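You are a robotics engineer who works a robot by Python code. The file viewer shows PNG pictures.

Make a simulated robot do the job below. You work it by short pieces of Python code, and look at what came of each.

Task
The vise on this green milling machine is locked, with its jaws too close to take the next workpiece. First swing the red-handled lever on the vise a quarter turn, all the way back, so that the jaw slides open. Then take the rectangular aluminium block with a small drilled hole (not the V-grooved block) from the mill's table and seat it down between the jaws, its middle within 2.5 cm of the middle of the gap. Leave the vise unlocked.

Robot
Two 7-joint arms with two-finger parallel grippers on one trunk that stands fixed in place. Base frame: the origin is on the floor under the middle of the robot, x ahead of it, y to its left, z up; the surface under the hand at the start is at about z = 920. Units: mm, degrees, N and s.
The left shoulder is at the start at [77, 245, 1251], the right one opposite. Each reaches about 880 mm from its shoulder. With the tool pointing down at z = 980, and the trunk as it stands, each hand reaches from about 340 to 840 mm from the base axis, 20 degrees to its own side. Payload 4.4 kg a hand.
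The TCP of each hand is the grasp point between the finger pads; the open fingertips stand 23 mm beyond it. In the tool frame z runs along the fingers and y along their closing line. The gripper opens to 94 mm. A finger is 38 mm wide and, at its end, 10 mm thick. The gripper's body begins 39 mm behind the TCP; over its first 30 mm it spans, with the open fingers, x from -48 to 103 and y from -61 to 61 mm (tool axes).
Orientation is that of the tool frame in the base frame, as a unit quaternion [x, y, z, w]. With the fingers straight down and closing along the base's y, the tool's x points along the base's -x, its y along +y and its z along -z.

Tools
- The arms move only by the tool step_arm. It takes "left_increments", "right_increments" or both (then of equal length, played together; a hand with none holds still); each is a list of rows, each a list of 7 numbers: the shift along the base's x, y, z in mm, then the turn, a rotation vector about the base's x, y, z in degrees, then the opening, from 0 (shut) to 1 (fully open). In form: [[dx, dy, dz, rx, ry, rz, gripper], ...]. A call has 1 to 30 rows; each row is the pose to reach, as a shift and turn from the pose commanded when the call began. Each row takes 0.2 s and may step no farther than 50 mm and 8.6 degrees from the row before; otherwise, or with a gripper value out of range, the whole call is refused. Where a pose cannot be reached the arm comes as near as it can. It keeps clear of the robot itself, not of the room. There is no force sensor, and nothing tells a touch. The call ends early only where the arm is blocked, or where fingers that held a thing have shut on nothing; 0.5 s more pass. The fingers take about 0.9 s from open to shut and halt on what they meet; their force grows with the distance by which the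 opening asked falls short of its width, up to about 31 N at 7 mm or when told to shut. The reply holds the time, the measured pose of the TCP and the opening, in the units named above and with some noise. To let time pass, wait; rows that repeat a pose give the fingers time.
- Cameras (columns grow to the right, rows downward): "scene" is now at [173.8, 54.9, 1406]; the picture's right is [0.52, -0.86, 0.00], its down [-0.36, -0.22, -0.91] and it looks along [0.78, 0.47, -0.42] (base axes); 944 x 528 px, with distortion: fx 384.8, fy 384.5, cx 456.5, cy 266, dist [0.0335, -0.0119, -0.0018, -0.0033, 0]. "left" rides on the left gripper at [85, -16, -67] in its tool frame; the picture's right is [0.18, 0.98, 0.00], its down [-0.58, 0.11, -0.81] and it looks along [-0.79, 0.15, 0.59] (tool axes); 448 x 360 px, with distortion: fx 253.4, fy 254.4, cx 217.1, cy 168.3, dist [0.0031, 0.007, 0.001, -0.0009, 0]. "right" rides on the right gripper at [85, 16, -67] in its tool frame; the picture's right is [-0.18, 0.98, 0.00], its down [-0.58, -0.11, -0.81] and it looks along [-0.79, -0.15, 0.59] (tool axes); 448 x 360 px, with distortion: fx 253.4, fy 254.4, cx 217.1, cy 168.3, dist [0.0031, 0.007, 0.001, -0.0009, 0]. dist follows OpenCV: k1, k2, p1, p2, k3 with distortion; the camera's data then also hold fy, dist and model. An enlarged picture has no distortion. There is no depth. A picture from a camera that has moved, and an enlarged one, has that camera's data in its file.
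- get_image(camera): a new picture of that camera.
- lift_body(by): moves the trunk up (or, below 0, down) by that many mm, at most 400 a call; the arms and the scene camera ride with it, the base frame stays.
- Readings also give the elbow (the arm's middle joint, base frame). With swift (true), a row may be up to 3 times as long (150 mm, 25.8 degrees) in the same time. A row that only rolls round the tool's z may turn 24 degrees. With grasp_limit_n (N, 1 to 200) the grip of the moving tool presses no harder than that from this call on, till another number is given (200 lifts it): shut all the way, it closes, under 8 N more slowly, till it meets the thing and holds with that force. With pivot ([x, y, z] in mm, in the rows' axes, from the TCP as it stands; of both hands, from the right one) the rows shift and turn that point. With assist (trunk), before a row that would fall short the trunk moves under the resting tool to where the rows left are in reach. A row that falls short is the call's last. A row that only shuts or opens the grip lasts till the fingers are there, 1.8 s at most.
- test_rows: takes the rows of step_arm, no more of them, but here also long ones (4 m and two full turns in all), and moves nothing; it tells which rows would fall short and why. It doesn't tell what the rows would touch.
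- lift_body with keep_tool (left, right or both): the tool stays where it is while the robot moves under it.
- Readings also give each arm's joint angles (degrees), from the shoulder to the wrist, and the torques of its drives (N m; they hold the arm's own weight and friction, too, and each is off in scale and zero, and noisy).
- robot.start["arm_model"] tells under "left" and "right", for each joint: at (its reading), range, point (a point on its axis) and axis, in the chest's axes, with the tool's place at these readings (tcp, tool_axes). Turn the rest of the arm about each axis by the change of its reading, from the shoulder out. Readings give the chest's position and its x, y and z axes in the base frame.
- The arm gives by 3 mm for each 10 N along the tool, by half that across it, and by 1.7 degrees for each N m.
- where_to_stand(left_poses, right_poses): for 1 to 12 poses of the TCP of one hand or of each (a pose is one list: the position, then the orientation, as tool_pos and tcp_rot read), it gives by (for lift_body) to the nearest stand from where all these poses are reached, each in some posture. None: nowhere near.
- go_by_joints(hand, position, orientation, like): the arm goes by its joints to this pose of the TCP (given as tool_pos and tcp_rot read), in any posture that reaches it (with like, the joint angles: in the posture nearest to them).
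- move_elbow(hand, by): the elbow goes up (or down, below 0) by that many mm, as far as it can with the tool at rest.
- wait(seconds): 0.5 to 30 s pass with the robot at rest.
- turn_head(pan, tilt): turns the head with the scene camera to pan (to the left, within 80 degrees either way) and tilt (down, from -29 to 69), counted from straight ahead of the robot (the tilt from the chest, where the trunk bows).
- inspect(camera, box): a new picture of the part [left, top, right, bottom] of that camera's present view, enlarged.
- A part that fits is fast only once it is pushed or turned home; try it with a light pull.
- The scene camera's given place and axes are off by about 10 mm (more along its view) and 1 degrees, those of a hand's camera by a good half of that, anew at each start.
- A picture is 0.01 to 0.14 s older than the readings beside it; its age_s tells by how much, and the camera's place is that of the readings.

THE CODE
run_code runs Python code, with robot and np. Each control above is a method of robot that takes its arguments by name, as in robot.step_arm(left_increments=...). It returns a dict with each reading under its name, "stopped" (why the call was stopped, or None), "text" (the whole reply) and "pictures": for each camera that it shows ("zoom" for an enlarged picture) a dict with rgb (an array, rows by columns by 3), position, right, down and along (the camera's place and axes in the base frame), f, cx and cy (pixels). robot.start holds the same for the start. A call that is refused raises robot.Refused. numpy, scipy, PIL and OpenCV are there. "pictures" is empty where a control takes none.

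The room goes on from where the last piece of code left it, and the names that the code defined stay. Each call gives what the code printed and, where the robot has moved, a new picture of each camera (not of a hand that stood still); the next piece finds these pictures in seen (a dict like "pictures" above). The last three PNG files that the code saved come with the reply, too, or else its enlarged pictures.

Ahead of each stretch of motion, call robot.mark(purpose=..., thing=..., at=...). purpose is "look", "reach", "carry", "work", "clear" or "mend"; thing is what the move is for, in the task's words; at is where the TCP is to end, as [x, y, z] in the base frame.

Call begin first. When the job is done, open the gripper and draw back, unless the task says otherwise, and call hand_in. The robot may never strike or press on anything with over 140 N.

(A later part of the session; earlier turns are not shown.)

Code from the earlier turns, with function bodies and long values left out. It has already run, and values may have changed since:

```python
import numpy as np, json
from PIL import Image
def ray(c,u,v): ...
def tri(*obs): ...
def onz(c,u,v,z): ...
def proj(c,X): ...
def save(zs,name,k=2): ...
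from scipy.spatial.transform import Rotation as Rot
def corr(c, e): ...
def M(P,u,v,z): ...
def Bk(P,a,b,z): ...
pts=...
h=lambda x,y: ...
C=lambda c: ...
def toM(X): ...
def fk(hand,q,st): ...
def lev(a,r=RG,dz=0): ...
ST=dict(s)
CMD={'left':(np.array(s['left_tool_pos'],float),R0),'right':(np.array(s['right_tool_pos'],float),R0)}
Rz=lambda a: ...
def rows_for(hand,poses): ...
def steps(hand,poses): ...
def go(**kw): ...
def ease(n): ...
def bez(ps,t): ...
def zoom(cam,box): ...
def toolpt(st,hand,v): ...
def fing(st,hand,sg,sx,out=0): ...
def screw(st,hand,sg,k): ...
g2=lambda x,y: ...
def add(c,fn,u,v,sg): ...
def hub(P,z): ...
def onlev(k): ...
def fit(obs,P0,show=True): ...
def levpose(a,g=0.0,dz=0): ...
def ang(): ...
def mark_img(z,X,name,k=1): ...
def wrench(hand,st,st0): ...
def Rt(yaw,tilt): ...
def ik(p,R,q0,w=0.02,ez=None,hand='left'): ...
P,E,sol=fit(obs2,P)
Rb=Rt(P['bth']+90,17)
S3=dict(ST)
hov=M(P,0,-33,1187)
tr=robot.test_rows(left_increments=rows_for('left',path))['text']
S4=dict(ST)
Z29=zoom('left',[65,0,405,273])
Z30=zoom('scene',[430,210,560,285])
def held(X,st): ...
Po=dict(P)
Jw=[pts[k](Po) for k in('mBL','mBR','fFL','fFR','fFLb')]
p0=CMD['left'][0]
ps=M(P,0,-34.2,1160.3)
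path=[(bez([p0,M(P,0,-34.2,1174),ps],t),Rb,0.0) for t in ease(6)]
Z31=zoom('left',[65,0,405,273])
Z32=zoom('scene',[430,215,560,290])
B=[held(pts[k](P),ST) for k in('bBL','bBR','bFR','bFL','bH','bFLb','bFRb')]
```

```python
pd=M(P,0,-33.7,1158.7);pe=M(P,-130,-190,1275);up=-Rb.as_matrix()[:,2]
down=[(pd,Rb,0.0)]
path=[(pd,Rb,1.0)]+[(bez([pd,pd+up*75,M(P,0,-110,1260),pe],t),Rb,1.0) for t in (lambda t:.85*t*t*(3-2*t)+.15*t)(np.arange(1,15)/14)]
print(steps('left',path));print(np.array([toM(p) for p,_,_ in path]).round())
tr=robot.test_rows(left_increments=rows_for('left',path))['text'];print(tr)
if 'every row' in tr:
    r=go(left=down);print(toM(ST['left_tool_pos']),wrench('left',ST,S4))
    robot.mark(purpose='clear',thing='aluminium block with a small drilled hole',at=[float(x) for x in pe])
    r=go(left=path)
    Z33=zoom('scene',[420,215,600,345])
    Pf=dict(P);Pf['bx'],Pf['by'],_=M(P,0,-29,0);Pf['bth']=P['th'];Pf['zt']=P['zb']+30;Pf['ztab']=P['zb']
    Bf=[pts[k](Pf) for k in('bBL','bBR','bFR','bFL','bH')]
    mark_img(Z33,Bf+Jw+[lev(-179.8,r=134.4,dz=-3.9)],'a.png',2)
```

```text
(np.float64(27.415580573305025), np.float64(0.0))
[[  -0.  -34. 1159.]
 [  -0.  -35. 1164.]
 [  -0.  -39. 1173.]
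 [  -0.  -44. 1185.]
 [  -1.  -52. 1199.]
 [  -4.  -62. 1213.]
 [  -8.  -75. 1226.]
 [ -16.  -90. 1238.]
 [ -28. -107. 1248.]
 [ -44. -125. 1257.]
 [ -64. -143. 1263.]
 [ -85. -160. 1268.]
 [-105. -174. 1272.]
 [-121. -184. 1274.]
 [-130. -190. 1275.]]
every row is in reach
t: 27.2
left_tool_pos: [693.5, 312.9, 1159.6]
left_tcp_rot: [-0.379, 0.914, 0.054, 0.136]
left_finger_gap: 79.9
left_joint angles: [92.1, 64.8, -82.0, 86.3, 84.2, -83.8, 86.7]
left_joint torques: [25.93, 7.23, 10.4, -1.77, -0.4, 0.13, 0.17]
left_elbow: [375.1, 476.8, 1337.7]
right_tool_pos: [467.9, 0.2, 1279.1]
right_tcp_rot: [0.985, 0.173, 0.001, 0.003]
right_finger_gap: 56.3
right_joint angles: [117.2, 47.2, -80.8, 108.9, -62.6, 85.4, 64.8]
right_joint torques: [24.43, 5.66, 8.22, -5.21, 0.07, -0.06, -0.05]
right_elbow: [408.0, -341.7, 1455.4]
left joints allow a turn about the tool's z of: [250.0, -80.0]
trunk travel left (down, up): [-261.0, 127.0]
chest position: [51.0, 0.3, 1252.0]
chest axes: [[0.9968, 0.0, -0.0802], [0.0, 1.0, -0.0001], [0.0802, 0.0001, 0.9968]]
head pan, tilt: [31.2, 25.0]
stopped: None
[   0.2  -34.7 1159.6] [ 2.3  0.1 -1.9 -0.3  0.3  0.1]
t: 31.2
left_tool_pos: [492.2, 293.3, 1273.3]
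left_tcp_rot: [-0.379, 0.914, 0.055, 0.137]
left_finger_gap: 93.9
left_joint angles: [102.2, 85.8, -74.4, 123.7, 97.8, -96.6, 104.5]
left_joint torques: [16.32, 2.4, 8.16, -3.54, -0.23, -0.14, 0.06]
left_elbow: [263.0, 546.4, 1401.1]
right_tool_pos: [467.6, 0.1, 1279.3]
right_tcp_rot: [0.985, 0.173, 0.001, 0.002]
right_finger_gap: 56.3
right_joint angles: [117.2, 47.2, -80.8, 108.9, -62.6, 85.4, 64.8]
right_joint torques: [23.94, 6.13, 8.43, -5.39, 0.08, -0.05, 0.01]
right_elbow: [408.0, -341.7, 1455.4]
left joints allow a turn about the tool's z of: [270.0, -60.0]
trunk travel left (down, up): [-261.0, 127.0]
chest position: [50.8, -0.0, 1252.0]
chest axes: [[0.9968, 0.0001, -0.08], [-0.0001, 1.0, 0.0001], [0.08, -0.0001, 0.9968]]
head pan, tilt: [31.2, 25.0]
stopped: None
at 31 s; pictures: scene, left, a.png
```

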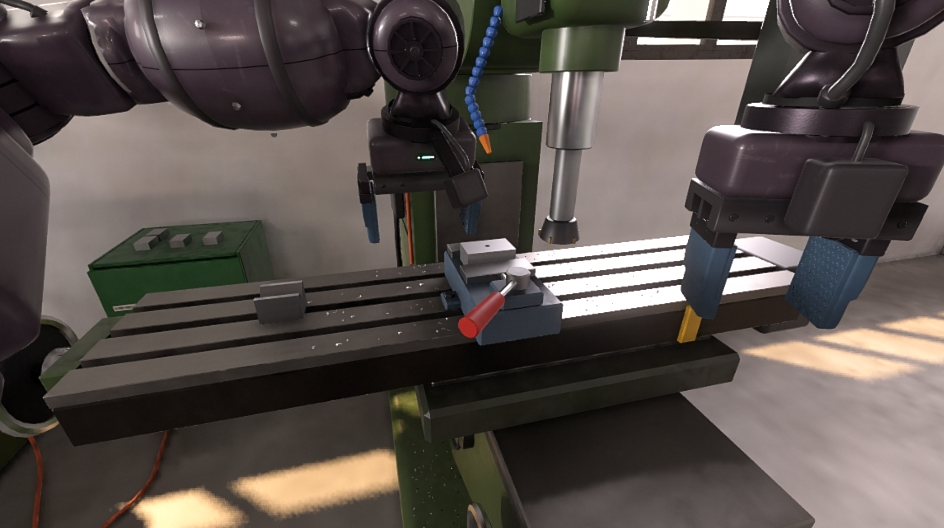

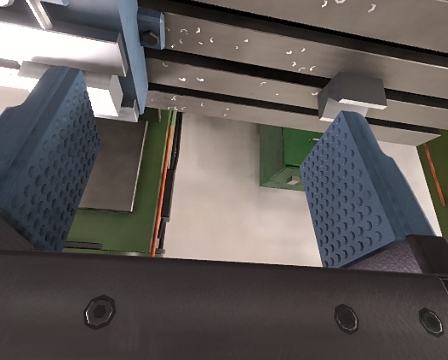

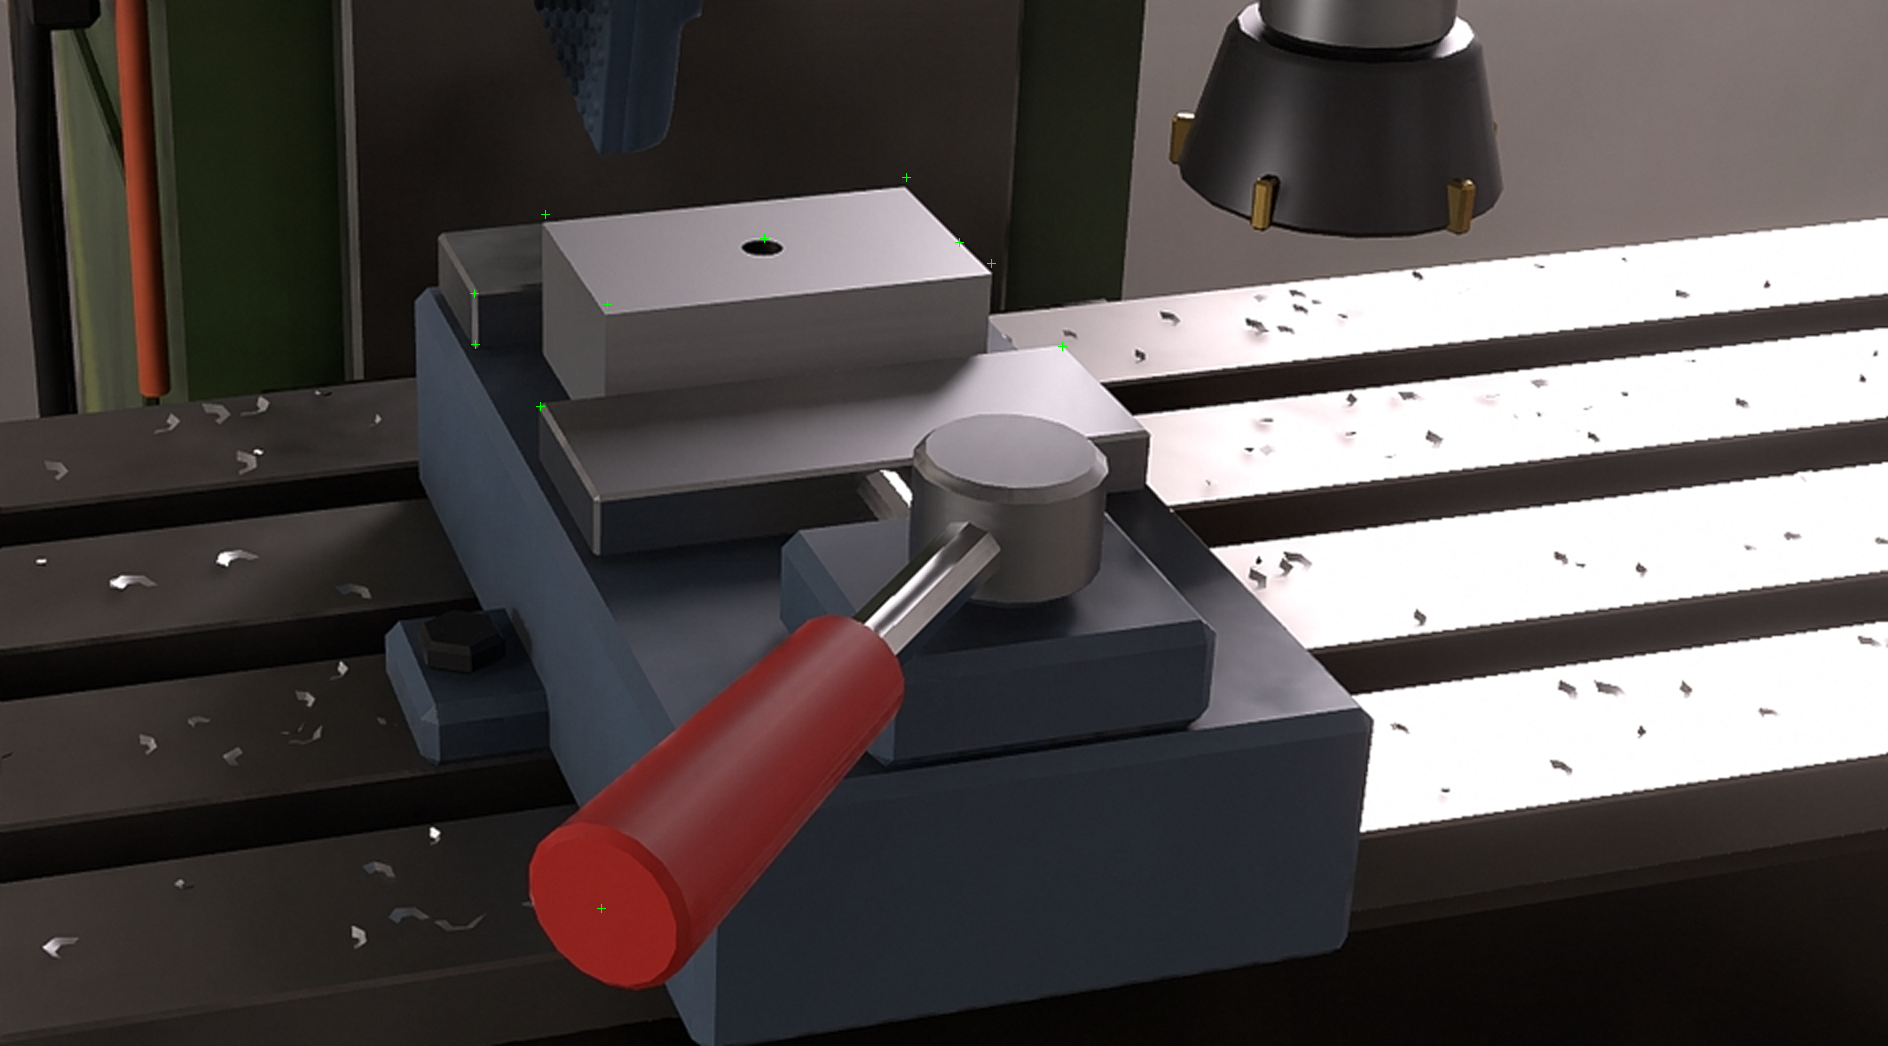

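```python
print([toM(onz(C(Z33),*g2(u,v),P['zb']+29.5)) for u,v in((543,224),(905,187),(991,273),(606,314),(762,247))])
Z34=zoom('left',[60,20,190,124]);mark_img(Z34,Bf+Jw,'a.png',2)
Z35=zoom('scene',[700,0,944,180]);Image.fromarray(Z35['rgb']).save('b.png')
```

```text
[array([ -41.5,   -8.6, 1158.6]), array([  38.2,   -8.4, 1158.6]), array([  38.3,  -57.4, 1158.6]), array([ -41. ,  -57.2, 1158.6]), array([  -1.4,  -32.5, 1158.6])]
at 31 s; pictures: a.png, b.png
```

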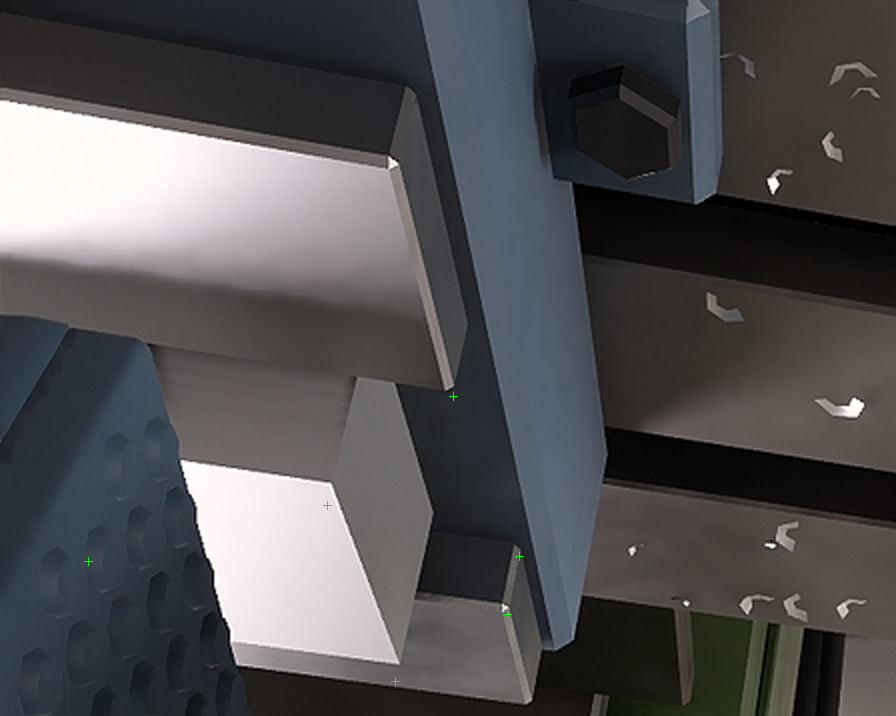

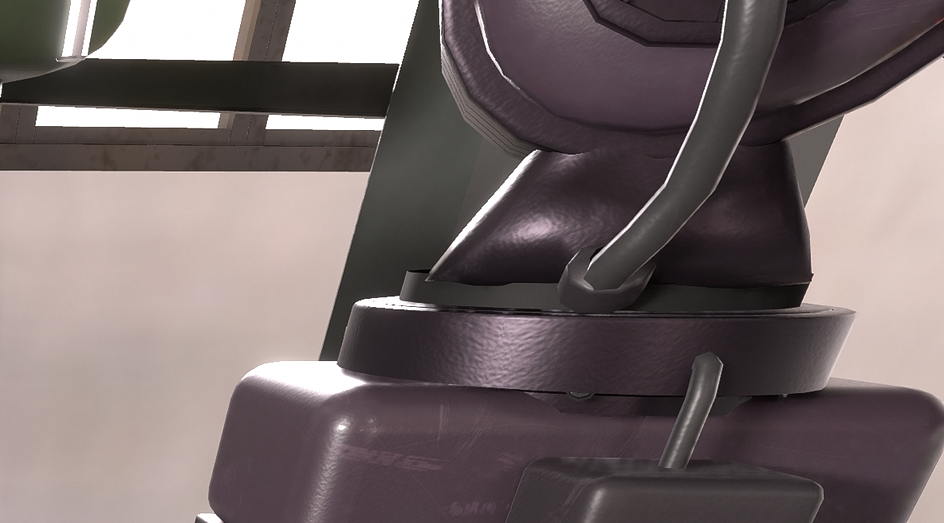

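Request:
hand_in()

```text
Handed in.
```

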